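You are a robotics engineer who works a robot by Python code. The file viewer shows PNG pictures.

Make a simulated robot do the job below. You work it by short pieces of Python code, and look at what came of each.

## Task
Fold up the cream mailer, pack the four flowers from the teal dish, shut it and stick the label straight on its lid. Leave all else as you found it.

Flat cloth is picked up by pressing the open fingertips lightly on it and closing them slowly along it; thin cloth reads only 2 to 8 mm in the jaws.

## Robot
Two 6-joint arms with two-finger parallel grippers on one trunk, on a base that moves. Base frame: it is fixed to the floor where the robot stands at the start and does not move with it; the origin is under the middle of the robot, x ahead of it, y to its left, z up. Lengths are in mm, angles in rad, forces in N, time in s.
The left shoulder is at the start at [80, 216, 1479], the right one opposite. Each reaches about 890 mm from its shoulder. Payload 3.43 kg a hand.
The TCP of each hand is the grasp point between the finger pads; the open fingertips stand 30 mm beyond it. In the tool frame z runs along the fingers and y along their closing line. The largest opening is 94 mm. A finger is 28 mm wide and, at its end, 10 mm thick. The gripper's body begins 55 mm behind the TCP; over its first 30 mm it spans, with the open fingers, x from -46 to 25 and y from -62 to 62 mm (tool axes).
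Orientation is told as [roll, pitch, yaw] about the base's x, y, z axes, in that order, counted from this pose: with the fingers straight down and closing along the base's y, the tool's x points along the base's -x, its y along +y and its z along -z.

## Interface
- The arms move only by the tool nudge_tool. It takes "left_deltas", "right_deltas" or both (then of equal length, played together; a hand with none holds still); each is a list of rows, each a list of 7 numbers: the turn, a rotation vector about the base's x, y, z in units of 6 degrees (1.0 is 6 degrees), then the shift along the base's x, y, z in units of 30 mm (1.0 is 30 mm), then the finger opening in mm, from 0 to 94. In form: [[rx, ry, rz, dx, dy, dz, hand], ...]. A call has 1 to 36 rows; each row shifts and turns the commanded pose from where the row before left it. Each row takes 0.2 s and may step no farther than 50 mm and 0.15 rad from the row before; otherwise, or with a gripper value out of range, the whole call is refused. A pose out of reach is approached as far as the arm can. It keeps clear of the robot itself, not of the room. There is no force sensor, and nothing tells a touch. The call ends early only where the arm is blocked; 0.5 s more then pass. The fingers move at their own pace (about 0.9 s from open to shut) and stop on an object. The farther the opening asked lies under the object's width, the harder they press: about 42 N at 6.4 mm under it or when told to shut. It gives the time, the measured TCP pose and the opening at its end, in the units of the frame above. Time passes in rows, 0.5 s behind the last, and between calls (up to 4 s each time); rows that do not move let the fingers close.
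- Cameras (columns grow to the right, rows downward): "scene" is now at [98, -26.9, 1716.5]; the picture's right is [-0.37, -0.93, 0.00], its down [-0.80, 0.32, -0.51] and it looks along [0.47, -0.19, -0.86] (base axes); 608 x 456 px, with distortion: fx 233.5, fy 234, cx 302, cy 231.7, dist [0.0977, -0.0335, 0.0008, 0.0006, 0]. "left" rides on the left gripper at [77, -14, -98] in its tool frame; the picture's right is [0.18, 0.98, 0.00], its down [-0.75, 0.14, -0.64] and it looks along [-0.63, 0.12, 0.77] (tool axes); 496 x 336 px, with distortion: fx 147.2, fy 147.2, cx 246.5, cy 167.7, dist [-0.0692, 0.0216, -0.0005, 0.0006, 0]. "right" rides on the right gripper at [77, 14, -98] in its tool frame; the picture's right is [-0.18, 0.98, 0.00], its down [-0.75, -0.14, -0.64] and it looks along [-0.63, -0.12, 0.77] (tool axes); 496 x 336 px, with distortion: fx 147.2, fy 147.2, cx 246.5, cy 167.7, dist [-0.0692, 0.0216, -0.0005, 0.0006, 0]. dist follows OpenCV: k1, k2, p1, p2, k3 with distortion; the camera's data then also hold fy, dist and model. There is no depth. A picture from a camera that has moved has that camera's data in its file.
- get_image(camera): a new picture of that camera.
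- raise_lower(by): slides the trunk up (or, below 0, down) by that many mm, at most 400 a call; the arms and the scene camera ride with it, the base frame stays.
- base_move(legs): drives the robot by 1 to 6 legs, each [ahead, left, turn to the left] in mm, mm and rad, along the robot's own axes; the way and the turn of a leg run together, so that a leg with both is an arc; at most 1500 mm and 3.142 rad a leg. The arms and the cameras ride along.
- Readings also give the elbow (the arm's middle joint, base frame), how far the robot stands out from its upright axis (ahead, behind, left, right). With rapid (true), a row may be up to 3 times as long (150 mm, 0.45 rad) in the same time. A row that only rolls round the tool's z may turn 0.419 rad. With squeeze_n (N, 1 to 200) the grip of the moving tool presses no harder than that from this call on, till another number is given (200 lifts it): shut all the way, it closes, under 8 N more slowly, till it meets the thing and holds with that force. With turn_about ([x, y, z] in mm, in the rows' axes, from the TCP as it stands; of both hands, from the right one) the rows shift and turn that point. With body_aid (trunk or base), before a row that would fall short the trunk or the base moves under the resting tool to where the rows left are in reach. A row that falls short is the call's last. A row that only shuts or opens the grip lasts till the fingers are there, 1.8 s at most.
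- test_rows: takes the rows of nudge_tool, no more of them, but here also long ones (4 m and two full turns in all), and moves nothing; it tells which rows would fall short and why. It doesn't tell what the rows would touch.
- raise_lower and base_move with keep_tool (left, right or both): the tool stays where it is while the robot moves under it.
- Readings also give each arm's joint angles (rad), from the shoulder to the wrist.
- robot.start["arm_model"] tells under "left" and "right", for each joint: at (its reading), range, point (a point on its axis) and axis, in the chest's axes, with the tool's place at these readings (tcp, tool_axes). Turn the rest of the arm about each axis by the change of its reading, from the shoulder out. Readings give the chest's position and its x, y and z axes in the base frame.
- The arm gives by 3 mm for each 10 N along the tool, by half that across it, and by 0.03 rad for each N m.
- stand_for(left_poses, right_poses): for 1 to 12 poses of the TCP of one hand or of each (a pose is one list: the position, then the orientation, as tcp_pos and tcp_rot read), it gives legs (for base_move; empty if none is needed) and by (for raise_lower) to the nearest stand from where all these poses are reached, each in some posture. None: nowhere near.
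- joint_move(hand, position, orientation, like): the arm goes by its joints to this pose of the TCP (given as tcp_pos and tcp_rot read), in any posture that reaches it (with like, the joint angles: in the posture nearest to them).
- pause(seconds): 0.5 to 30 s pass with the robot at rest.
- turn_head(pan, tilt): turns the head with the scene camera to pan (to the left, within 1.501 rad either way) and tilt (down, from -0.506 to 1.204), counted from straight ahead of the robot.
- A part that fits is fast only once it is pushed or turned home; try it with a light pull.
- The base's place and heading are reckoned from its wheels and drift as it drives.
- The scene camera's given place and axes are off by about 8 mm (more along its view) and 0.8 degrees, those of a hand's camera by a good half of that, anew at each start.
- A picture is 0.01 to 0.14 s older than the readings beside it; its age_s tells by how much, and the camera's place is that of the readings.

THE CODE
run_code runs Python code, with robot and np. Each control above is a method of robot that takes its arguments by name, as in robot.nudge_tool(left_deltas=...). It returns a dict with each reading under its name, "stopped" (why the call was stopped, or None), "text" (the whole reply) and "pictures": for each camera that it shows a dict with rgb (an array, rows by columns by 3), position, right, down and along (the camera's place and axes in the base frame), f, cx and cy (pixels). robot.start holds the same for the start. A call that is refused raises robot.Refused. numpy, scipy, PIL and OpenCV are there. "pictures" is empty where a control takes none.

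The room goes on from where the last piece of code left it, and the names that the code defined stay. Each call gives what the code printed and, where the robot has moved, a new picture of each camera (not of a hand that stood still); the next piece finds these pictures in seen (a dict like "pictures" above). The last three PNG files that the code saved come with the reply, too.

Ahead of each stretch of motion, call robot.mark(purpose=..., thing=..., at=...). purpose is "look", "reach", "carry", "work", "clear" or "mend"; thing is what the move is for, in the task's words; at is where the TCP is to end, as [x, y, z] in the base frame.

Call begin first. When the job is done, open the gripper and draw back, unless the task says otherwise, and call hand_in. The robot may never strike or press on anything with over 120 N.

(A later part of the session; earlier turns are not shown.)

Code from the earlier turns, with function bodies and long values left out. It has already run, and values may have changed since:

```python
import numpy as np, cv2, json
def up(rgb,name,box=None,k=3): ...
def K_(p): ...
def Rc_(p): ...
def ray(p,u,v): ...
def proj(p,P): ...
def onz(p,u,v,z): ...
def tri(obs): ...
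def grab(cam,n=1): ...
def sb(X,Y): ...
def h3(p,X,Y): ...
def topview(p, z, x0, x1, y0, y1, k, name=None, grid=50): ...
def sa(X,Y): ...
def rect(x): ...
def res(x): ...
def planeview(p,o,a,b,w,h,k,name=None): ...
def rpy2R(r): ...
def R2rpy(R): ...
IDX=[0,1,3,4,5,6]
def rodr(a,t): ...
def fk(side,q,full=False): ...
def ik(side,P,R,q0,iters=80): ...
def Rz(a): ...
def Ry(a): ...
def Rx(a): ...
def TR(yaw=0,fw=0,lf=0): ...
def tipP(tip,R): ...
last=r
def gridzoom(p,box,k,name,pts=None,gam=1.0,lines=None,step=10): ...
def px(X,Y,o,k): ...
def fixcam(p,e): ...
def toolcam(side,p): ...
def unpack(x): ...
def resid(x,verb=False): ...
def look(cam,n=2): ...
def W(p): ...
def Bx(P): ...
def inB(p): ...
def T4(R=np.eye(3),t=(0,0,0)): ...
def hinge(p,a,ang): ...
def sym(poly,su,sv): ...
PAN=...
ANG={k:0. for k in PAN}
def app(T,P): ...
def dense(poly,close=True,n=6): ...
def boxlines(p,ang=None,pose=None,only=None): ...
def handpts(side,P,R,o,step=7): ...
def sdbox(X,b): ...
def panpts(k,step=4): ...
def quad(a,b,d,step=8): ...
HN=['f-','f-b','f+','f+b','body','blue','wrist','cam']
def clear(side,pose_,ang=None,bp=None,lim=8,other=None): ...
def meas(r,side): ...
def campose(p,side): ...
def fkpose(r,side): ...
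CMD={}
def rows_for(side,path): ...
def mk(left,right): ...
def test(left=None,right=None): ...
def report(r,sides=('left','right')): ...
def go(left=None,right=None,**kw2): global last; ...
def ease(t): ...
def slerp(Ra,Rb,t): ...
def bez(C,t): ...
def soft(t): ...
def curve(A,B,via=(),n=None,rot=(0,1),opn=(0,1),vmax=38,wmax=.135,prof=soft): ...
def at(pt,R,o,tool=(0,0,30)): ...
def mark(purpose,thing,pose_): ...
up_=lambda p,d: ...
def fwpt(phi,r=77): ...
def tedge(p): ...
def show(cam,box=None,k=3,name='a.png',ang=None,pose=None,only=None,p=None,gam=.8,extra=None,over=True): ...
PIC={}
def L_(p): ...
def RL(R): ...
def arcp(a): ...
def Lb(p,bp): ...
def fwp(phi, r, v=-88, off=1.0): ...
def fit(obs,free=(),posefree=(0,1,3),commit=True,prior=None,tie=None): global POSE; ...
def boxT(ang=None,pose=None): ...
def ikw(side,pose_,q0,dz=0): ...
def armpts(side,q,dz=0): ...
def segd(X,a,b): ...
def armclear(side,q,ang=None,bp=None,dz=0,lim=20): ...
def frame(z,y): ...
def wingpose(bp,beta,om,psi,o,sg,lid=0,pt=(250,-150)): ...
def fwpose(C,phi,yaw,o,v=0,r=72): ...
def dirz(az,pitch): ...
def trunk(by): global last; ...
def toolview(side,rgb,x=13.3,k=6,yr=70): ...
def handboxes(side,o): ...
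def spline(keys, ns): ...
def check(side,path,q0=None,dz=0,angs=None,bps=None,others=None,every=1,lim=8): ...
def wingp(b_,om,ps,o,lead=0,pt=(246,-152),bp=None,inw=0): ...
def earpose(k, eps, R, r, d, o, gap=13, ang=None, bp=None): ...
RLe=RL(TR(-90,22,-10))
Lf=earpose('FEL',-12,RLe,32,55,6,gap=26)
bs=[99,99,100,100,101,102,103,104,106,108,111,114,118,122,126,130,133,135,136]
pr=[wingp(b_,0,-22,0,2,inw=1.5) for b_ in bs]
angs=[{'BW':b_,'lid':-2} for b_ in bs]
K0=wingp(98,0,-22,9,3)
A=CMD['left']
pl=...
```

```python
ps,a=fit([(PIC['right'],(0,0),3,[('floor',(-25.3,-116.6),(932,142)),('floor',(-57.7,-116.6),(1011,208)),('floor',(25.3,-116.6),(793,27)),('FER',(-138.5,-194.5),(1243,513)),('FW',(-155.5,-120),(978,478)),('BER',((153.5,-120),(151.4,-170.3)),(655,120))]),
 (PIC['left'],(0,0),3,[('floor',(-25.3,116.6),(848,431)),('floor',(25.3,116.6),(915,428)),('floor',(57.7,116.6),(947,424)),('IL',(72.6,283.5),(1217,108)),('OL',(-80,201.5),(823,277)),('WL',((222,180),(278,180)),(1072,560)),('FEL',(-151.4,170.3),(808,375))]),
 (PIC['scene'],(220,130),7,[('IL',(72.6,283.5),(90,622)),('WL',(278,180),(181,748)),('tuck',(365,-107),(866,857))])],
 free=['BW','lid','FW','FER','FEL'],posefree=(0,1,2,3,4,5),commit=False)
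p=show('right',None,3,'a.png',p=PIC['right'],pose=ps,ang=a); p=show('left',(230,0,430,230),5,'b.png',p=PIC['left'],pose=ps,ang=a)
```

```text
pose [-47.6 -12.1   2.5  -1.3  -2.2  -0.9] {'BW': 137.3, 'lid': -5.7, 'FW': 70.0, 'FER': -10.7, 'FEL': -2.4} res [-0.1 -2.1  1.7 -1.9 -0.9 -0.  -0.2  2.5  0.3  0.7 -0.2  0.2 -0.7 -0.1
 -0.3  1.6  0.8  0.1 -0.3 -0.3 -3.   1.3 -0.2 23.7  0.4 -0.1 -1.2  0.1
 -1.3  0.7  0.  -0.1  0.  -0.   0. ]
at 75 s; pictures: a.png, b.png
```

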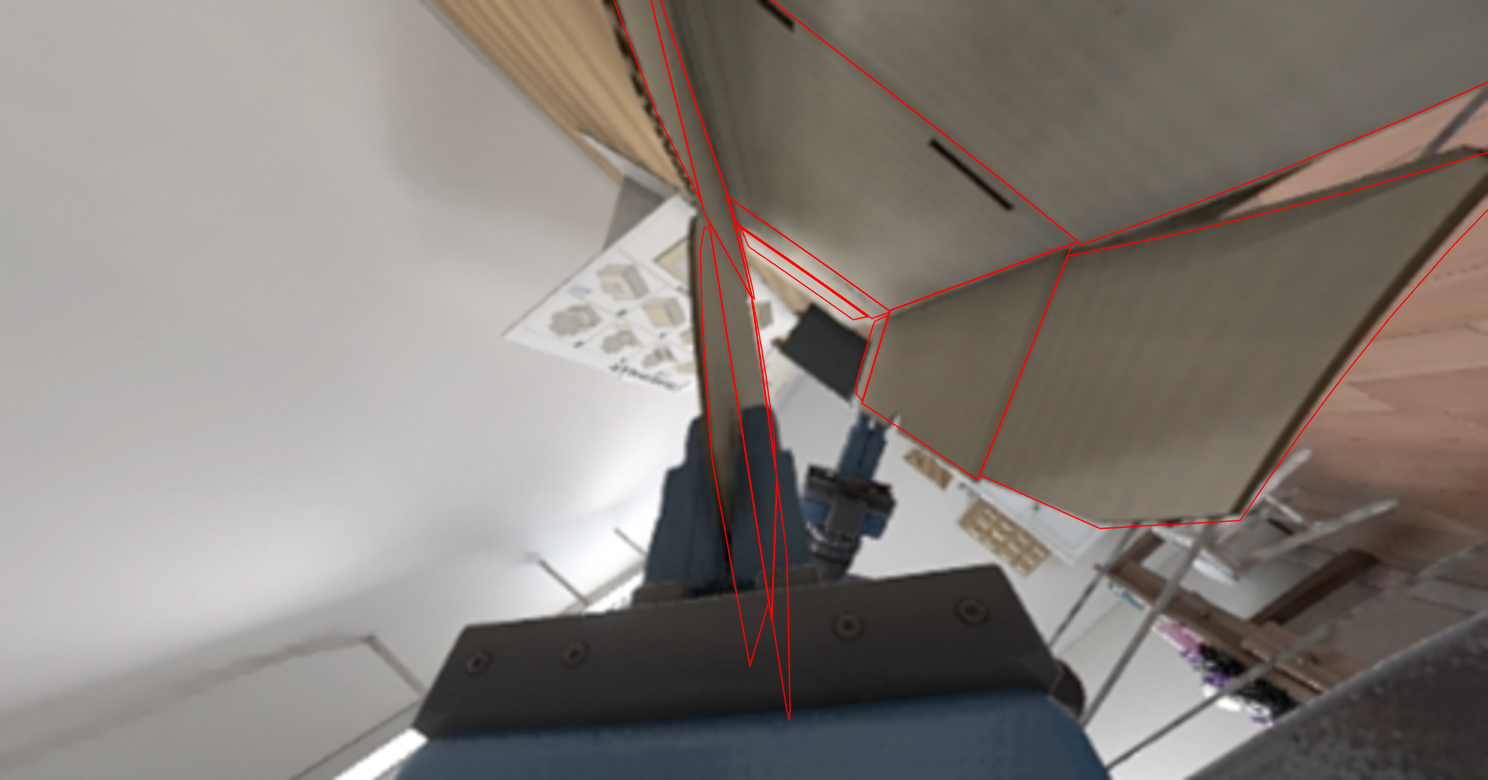

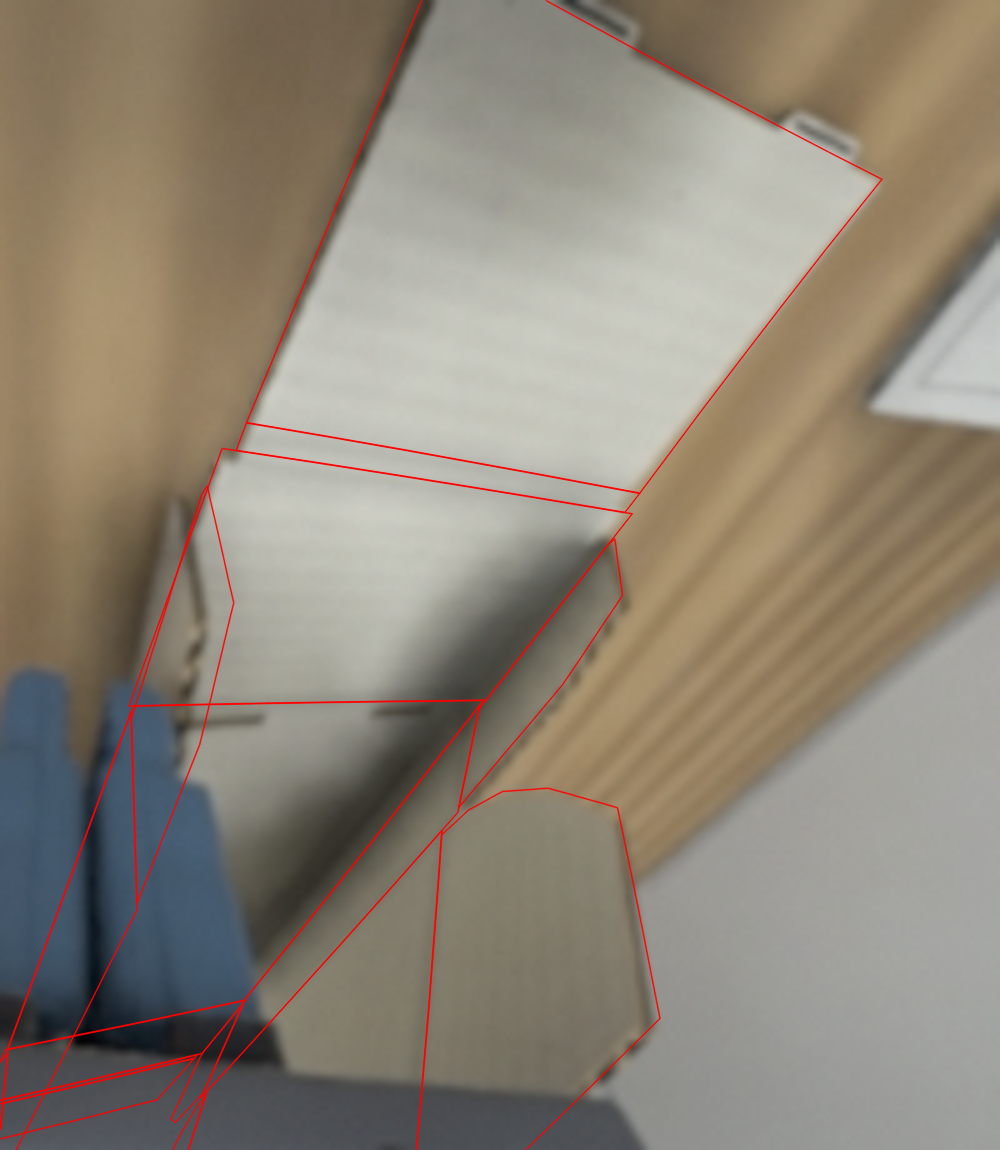

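```python
PB=np.array([-43.5,-10.8,0,-1.5,0,0.])
bs=[134,129,122,114,106,98,90,82,75,70,66,65]; oms=np.interp(bs,[65,100,136],[10,0,0])
def blend(b_): return np.r_[np.interp(b_,[90,136],[PB[0],-41.8]),-10.5,0,-1.7,0,0]
pr=[wingp(b_,om,-22,0,2,inw=np.interp(b_,[65,90],[.5,1.5]),bp=blend(b_)) for b_,om in zip(bs,oms)]
POSE=PB.copy(); ANG.update({'BW':65,'lid':0,'FW':68,'FER':-9,'FEL':-8})
q=check('right',pr,angs=[{'BW':b_,'WR':om} for b_,om in zip(bs,oms)],every=2)
Hr=at(L_((-5,-52,0)),RL(TR(90)),70.)
k1=wingp(63,22,-24,80,0,pt=(246,-172)); k2=wingp(66,36,-34,80,0,pt=(240,-208))
k3=(np.array([20.,-150,185]),RL(TR(72,12,26)),70.); k4=(Hr[0]+[0,-12,85],RL(TR(88,8,5)),70.)
pr2=spline([(pr[-1][0],pr[-1][1],50.),k1,k2,k3,k4,up_(Hr,(0,0,18)),up_(Hr,(0,0,-4))],[3,3,5,5,4,3])
check('right',pr2,q0=q,angs={'BW':60,'WR':3},lim=12); test(None,pr+pr2)
```

```text
r 0 [ -83. -161.  120.] o0 q [ 0.58 -0.23  1.89  1.3  -1.74 -2.3 ]  dq0.06 lid:f+=8 WR:f+b=-5
r 2 [ -56. -162.  141.] o0 q [ 0.53 -0.13  1.89  1.27 -1.78 -2.  ]  dq0.17 lid:f+=8 WR:f+b=-5
r 4 [ -14. -163.  160.] o0 q [ 0.47  0.04  1.8   1.25 -1.85 -1.66]  dq0.16 lid:f+=8 WR:f+b=-4
r 6 [  29. -165.  166.] o0 q [ 0.43  0.18  1.64  1.24 -1.87 -1.37]  dq0.14 WR:f+b=-4
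r 8 [  69. -166.  162.] o0 q [ 0.4   0.31  1.46  1.21 -1.86 -1.15]  dq0.10 WR:f+b=-4
r 10 [  93. -166.  155.] o0 q [ 0.38  0.39  1.33  1.18 -1.85 -1.04]  dq0.06 WR:f+b=-4
r 11 [  95. -166.  154.] o0 q [ 0.38  0.4   1.31  1.17 -1.85 -1.03]  dq0.02 WR:f+b=-4
r 0 [  95. -168.  155.] o60 q [ 0.38  0.37  1.38  1.14 -1.82 -0.98]  dq0.07 WR:f-b=2
r 1 [  93. -174.  157.] o70 q [ 0.39  0.34  1.45  1.11 -1.8  -0.93]  dq0.07 WR:f-b=6
r 2 [  87. -182.  159.] o80 q [ 0.4   0.3   1.55  1.06 -1.8  -0.87]  dq0.09 WR:f-b=7
r 3 [  74. -191.  162.] o80 q [ 0.41  0.25  1.67  0.99 -1.81 -0.79]  dq0.12 WR:f-=3
r 4 [  58. -199.  166.] o80 q [ 0.42  0.21  1.79  0.91 -1.84 -0.72]  dq0.12 WR:f-=2
r 5 [  44. -203.  170.] o80 q [ 0.41  0.17  1.89  0.83 -1.87 -0.68]  dq0.10 
r 6 [  36. -201.  176.] o78 q [ 0.38  0.16  1.97  0.76 -1.9  -0.69]  dq0.07 
r 7 [  32. -193.  182.] o76 q [ 0.34  0.15  2.01  0.69 -1.92 -0.73]  dq0.06 
r 8 [  30. -182.  186.] o74 q [ 0.28  0.16  2.05  0.63 -1.94 -0.79]  dq0.06 
r 9 [  27. -167.  188.] o72 q [ 0.22  0.16  2.08  0.56 -1.95 -0.87]  dq0.08 
r 10 [  20. -150.  185.] o70 q [ 0.14  0.15  2.1   0.48 -1.96 -0.94]  dq0.08 
r 11 [   8. -132.  178.] o70 q [ 0.06  0.12  2.13  0.38 -1.97 -1.  ]  dq0.10 
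r 12 [  -8. -115.  166.] o70 q [-0.04  0.09  2.15  0.27 -1.97 -1.04]  dq0.11 
r 13 [-24. -99. 151.] o70 q [-0.14  0.06  2.15  0.16 -1.96 -1.06]  dq0.11 
r 14 [-39. -85. 133.] o70 q [-0.23  0.03  2.13  0.08 -1.95 -1.07]  dq0.09 
r 15 [-50. -75. 115.] o70 q [-0.3   0.02  2.08  0.02 -1.94 -1.06]  dq0.07 
r 16 [-54. -68.  97.] o70 q [-0.34  0.03  2.02 -0.01 -1.94 -1.06]  dq0.06 
r 17 [-55. -64.  79.] o70 q [-0.35  0.04  1.95 -0.01 -1.93 -1.06]  dq0.07 
r 18 [-52. -63.  62.] o70 q [-0.34  0.06  1.87 -0.01 -1.91 -1.07]  dq0.07 
r 19 [-50. -63.  48.] o70 q [-0.34  0.07  1.82  0.   -1.89 -1.07]  dq0.06 
r 20 [-49. -63.  36.] o70 q [-0.34  0.07  1.78  0.   -1.86 -1.08]  dq0.04 floor:f-=6
r 21 [-49. -63.  29.] o70 q [-0.34  0.06  1.76  0.   -1.83 -1.08]  dq0.03 floor:f-=-1
r 22 [-50. -63.  26.] o70 q [-0.34  0.06  1.76  0.   -1.82 -1.07]  dq0.01 floor:f-=-4
right_deltas 35 rows, max step 27.6 mm 0.145 rad
every row is in reach
at 75 s; pictures: scene
```

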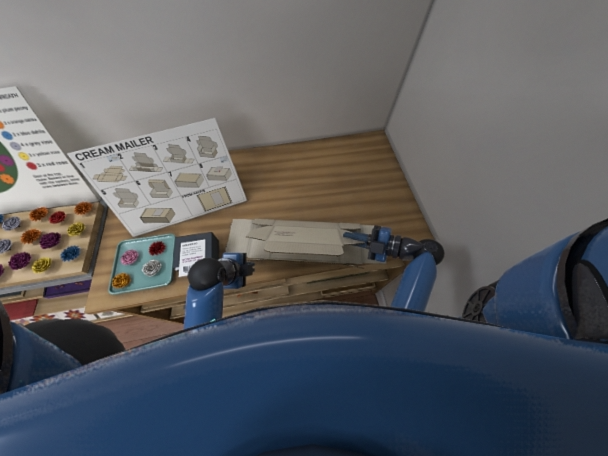

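```python
mark("work","stand the back wall and lid",pr[-1])
r=go(None,pr+[(pr[-1][0],pr[-1][1],76.)])
p=show('right',None,3,'a.png'); p=show('left',None,3,'b.png'); p=show('scene',None,7,'c.png')
```

```text
left: cmd [-185.3  166.7   85.7] meas-cmd [ 0.  -0.9 -0.6] fk-cmd [-1.6 -0.7  1.1] rot [ 0.  -0.1  0.4] open 6.8 (cmd 6) q [-0.09 -0.48  2.37  0.19 -1.5  -1.58]
right: cmd [  95.2 -166.2  154.1] meas-cmd [-0.6 -0.8 -1.3] fk-cmd [-0.9 -0.9 -0. ] rot [-0.1 -0.2 -0. ] open 76.2 (cmd 76) q [ 0.38  0.39  1.32  1.17 -1.86 -1.03]
t 78.2 stopped None chest [280.0, -289.8, 1349.2]
at 78 s; pictures: scene, right, a.png, b.png, c.png
```

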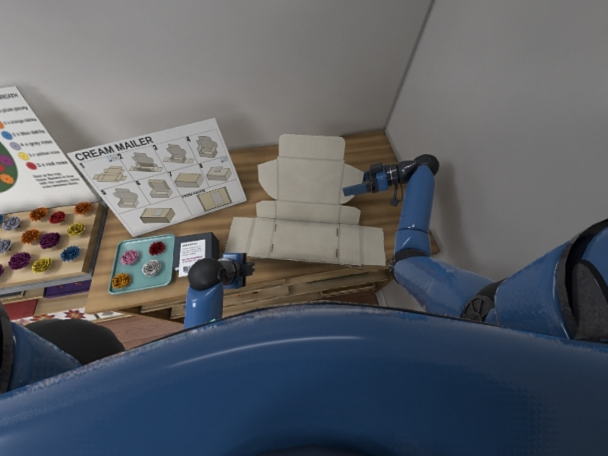

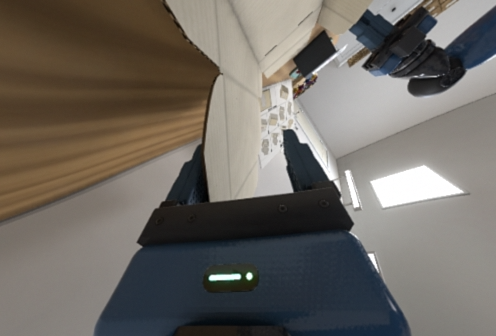

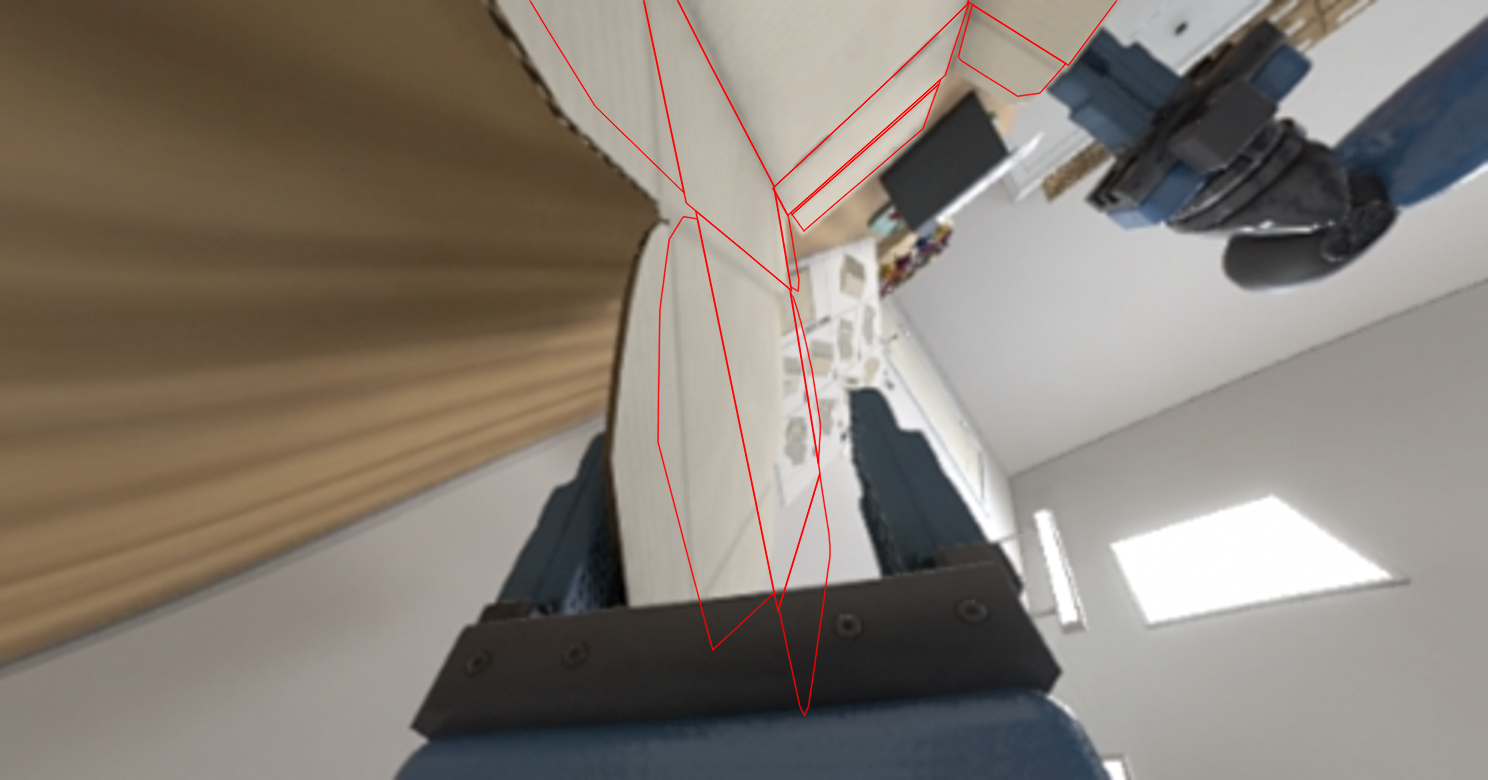

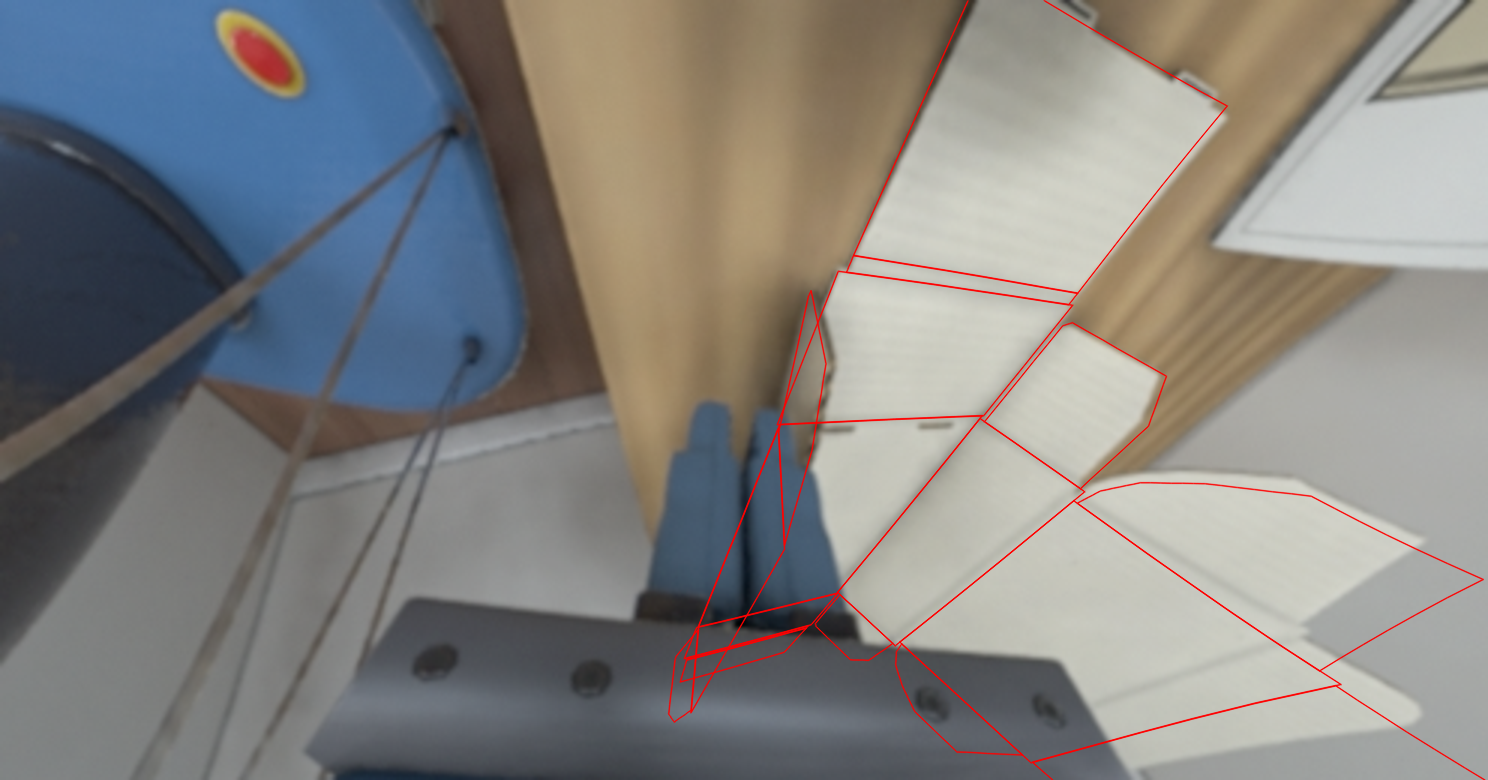

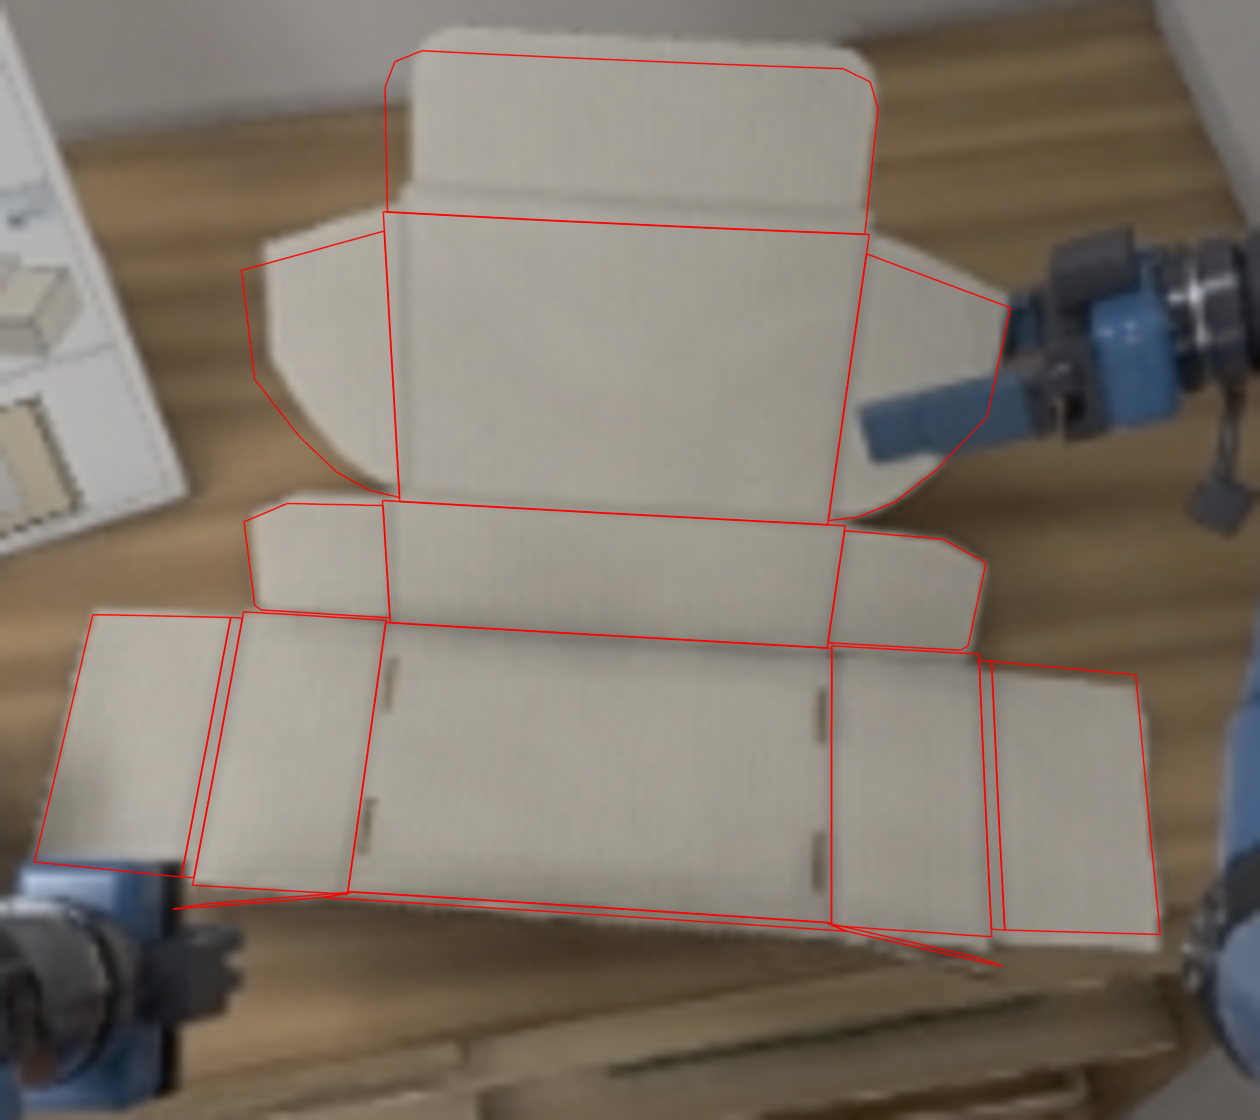

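```python
import inspect
print({k:(v[0],v[1],v[2],np.array(v[3]).tolist()) for k,v in PAN.items()})
print(HN, IDX)
print(last.keys())
show('scene',(220,110,420,290),6,'s.png'); show('left',(0,0,496,260),3,'l.png'); show('right',(0,0,496,336),3,'r.png')
```

```text
{'floor': (None, None, None, [[-78.5, -122.5, 0.0], [78.5, -122.5, 0.0], [78.5, 122.5, 0.0], [-78.5, 122.5, 0.0]]), 'FW': ('floor', (-78.5, 0, 0), (0, 1, 0), [[-78.5, -120.0, 0.0], [-155.5, -120.0, 0.0], [-155.5, 120.0, 0.0], [-78.5, 120.0, 0.0]]), 'BW': ('floor', (78.5, 0, 0), (0, -1, 0), [[78.5, -120.0, 0.0], [156.5, -120.0, 0.0], [156.5, 120.0, 0.0], [78.5, 120.0, 0.0]]), 'lid': ('BW', (156.5, 0, 0), (0, -1, 0), [[156.5, -111.0, 0.0], [310.0, -111.0, 0.0], [310.0, 111.0, 0.0], [156.5, 111.0, 0.0]]), 'tuck': ('lid', (310, 0, 0), (0, -1, 0), [[310.0, -109.0, 0.0], [365.0, -107.0, 0.0], [376.0, -102.0, 0.0], [381.0, -90.0, 0.0], [381.0, 90.0, 0.0], [376.0, 102.0, 0.0], [365.0, 107.0, 0.0], [310.0, 109.0, 0.0]]), 'FEL': ('FW', (0, 120, 0), (1, 0, 0), [[-82.0, 120.0, 0.0], [-82.0, 191.0, 0.0], [-85.0, 194.5, 0.0], [-138.5, 194.5, 0.0], [-151.4, 170.3, 0.0], [-153.5, 120.0, 0.0]]), 'BEL': ('BW', (0, 120, 0), (1, 0, 0), [[82.0, 120.0, 0.0], [82.0, 191.0, 0.0], [85.0, 194.5, 0.0], [138.5, 194.5, 0.0], [151.4, 170.3, 0.0], [153.5, 120.0, 0.0]]), 'WL': ('lid', (0, 111, 0), (1, 0, 0), [[159.0, 111.0, 0.0], [162.0, 126.0, 0.0], [172.0, 143.0, 0.0], [192.0, 161.0, 0.0], [222.0, 180.0, 0.0], [278.0, 180.0, 0.0], [301.0, 111.0, 0.0]]), 'OL': ('floor', (0, 122.5, 0), (1, 0, 0), [[-80.0, 122.5, 0.0], [-80.0, 201.5, 0.0], [80.0, 201.5, 0.0], [80.0, 122.5, 0.0]]), 'SL': ('OL', (0, 201.5, 0), (1, 0, 0), [[-76.0, 201.5, 0.0], [-76.0, 208.0, 0.0], [76.0, 208.0, 0.0], [76.0, 201.5, 0.0]]), 'IL': ('SL', (0, 208, 0), (1, 0, 0), [[-76.0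, 208.0, 0.0], [-72.6, 283.5, 0.0], [72.6, 283.5, 0.0], [76.0, 208.0, 0.0]]), 'FER': ('FW', (0, -120, 0), (-1, 0, 0), [[-82.0, -120.0, 0.0], [-82.0, -191.0, 0.0], [-85.0, -194.5, 0.0], [-138.5, -194.5, 0.0], [-151.4, -170.3, 0.0], [-153.5, -120.0, 0.0]]), 'BER': ('BW', (0, -120, 0), (-1, 0, 0), [[82.0, -120.0, 0.0], [82.0, -191.0, 0.0], [85.0, -194.5, 0.0], [138.5, -194.5, 0.0], [151.4, -170.3, 0.0], [153.5, -120.0, 0.0]]), 'WR': ('lid', (0, -111, 0), (-1, 0, 0), [[159.0, -111.0, 0.0], [162.0, -126.0, 0.0], [172.0, -143.0, 0.0], [192.0, -161.0, 0.0], [222.0, -180.0, 0.0], [278.0, -180.0, 0.0], [301.0, -111.0, 0.0]]), 'OR': ('floor', (0, -122.5, 0), (-1, 0, 0), [[-80.0, -122.5, 0.0], [-80.0, -201.5, 0.0], [80.0, -201.5, 0.0], [80.0, -122.5, 0.0]]), 'SR': ('OR', (0, -201.5, 0), (-1, 0, 0), [[-76.0, -201.5, 0.0], [-76.0, -208.0, 0.0], [76.0, -208.0, 0.0], [76.0, -201.5, 0.0]]), 'IR': ('SR', (0, -208, 0), (-1, 0, 0), [[-76.0, -208.0, 0.0], [-72.6, -283.5, 0.0], [72.6, -283.5, 0.0], [76.0, -208.0, 0.0]])}
['f-', 'f-b', 'f+', 'f+b', 'body', 'blue', 'wrist', 'cam'] [0, 1, 3, 4, 5, 6]
dict_keys(['stopped', 'text', 't', 'left_tcp_pos', 'left_tcp_rot', 'left_opening', 'left_joint angles', 'left_elbow', 'right_tcp_pos', 'right_tcp_rot', 'right_opening', 'right_joint angles', 'right_elbow', "right joints allow a turn about the tool's z of", 'trunk travel left (down, up)', 'robot x, y, heading', 'stands out', 'chest position', 'chest axes', 'head pan, tilt', 'pictures'])
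at 78 s; pictures: s.png, l.png, r.png
```

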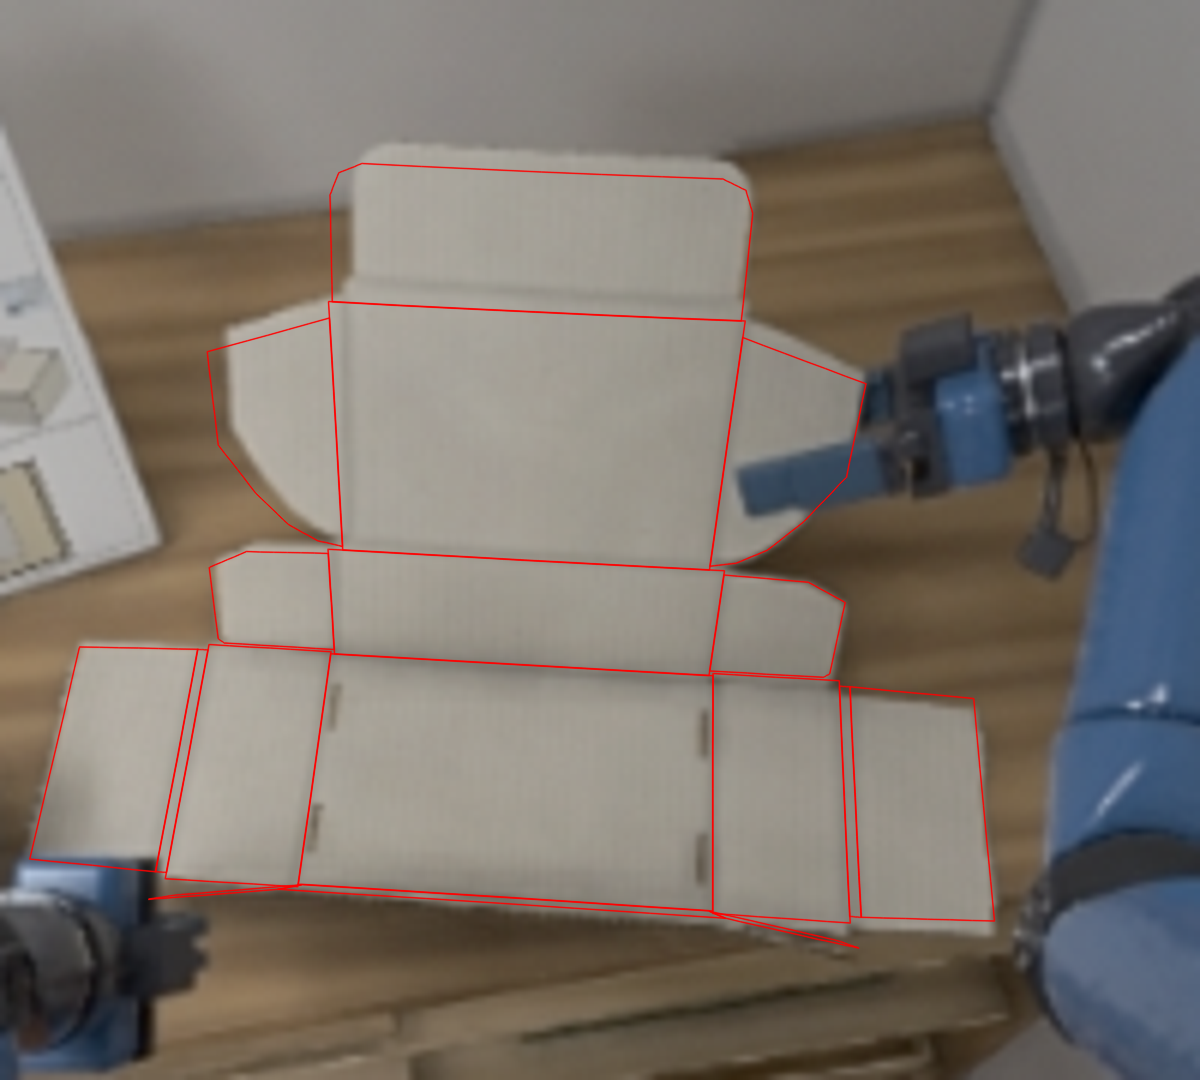

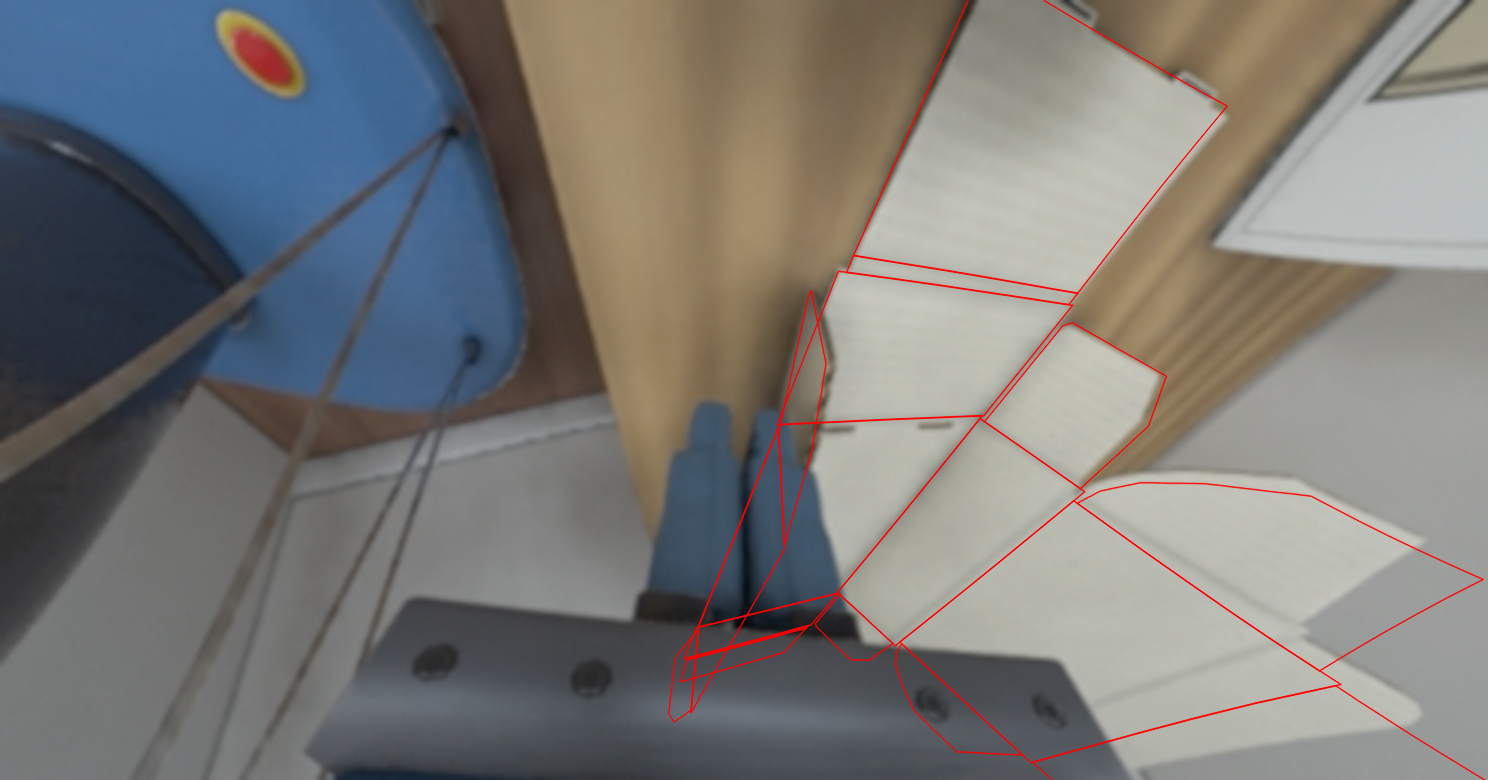

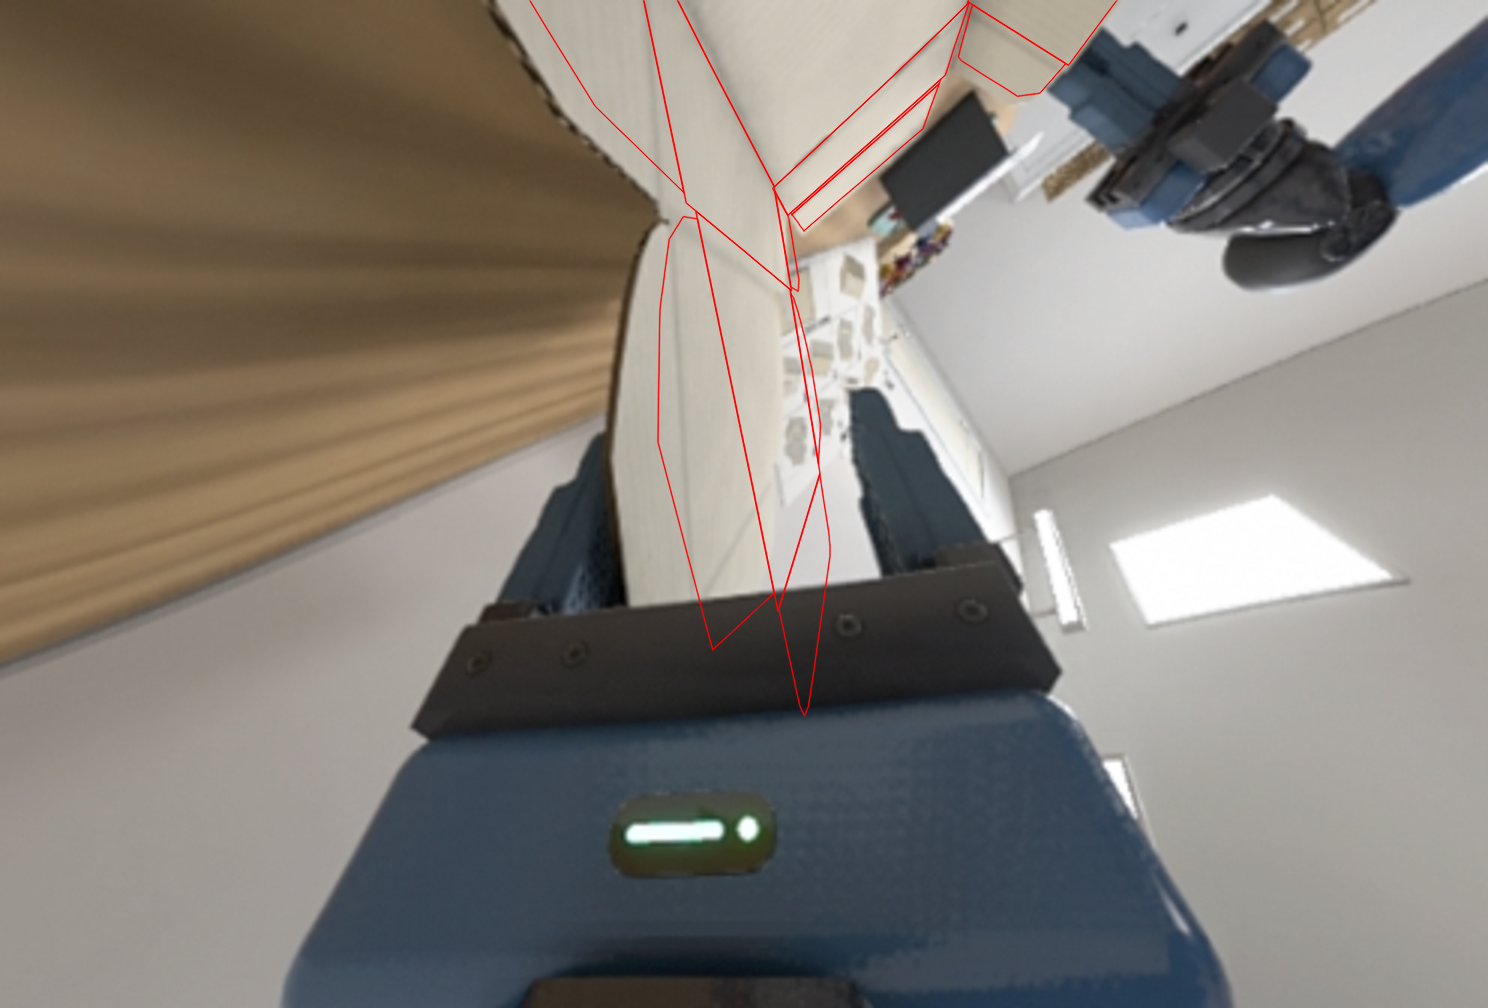

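```python
ps_,pl_,pr_=PIC['scene'],PIC['left'],PIC['right']
obs=[(ps_,(220,110),6,[('floor',(41.5,116.6),(334,706)),('floor',(-41.5,116.6),(315,827)),('floor',(41.5,-116.6),(705,731)),('floor',(-41.5,-116.6),(701,859)),
   ('WL',(278,180),(227,330)),('WR',(278,-180),(862,372)),('tuck',((381,-90),(381,90)),(550,150)),('lid',((310,-111),(310,111)),(550,291)),('lid',(310,111),(353,280)),('IL',(72.6,283.5),(79,643)),('IR',(72.6,-283.5),(977,703)),('IR',(-72.6,-283.5),(997,930)),('BEL',(138.5,194.5),(210,563)),('BER',(138.5,-194.5),(845,602))]),
 (pl_,(0,0),3,[('WL',(278,180),(1427,540)),('WL',(222,180),(1300,480)),('WL',(301,111),(1295,626)),('BEL',(138.5,194.5),(1165,378)),('IL',(72.6,283.5),(1228,116)),('floor',(41.5,116.6),(935,426)),('floor',(-41.5,116.6),(835,430)),('BW',((156.5,-111),(156.5,111)),(990,572))]),
 (pr_,(0,0),3,[('WR',((222,-180),(278,-180)),(617,520)),('WR',((159,-111),(301,-111)),(683,400)),('BER',((153.5,-120),(151.4,-170.3)),(590,145))])]
fit(obs,free=['BW','lid','tuck','WR','WL'])
show('scene',(220,110,420,290),6,'s.png',p=ps_); show('left',(0,0,496,260),3,'l.png',p=pl_); show('right',(0,0,496,260),3,'r.png',p=pr_)
print(clear('right',CMD['right'],lim=15))
print([ (k[0].round(0),k[2]) for k in (k1,k2,k3,k4,Hr)])
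```

```text
pose [-43.5 -11.7   0.   -2.3   0.    0. ] {'BW': 59.2, 'lid': -5.5, 'tuck': 3.6, 'WR': 7.1, 'WL': -0.5} res [ 0.2 -0.5  0.3 -0.4  0.  -0.2  0.3 -0.9  0.  -0.1  0.5 -0.3 -0.  -0.1
 -1.1 -0.3  0.7 -0.2 -0.1  0.2 -0.5 -0.4  1.  -0.8  0.4 -0.3  0.8  0.
 -1.8 -0.3  0.1  0.2 -0.3 -0.6 -1.6 -0.5  1.  -0.4 -0.  -0.4  1.4  0.
 -0.8 -2.8 -0.  -0.   0.   0.  -0. ]
{'WR': ('f-b', 4.1)}
[(array([  87., -182.,  159.]), 80), (array([  44., -203.,  170.]), 80), (array([  20., -150.,  185.]), 70.0), (array([-50., -75., 115.]), 70.0), (array([-50., -63.,  30.]), 70.0)]
at 78 s; pictures: s.png, l.png, r.png
```

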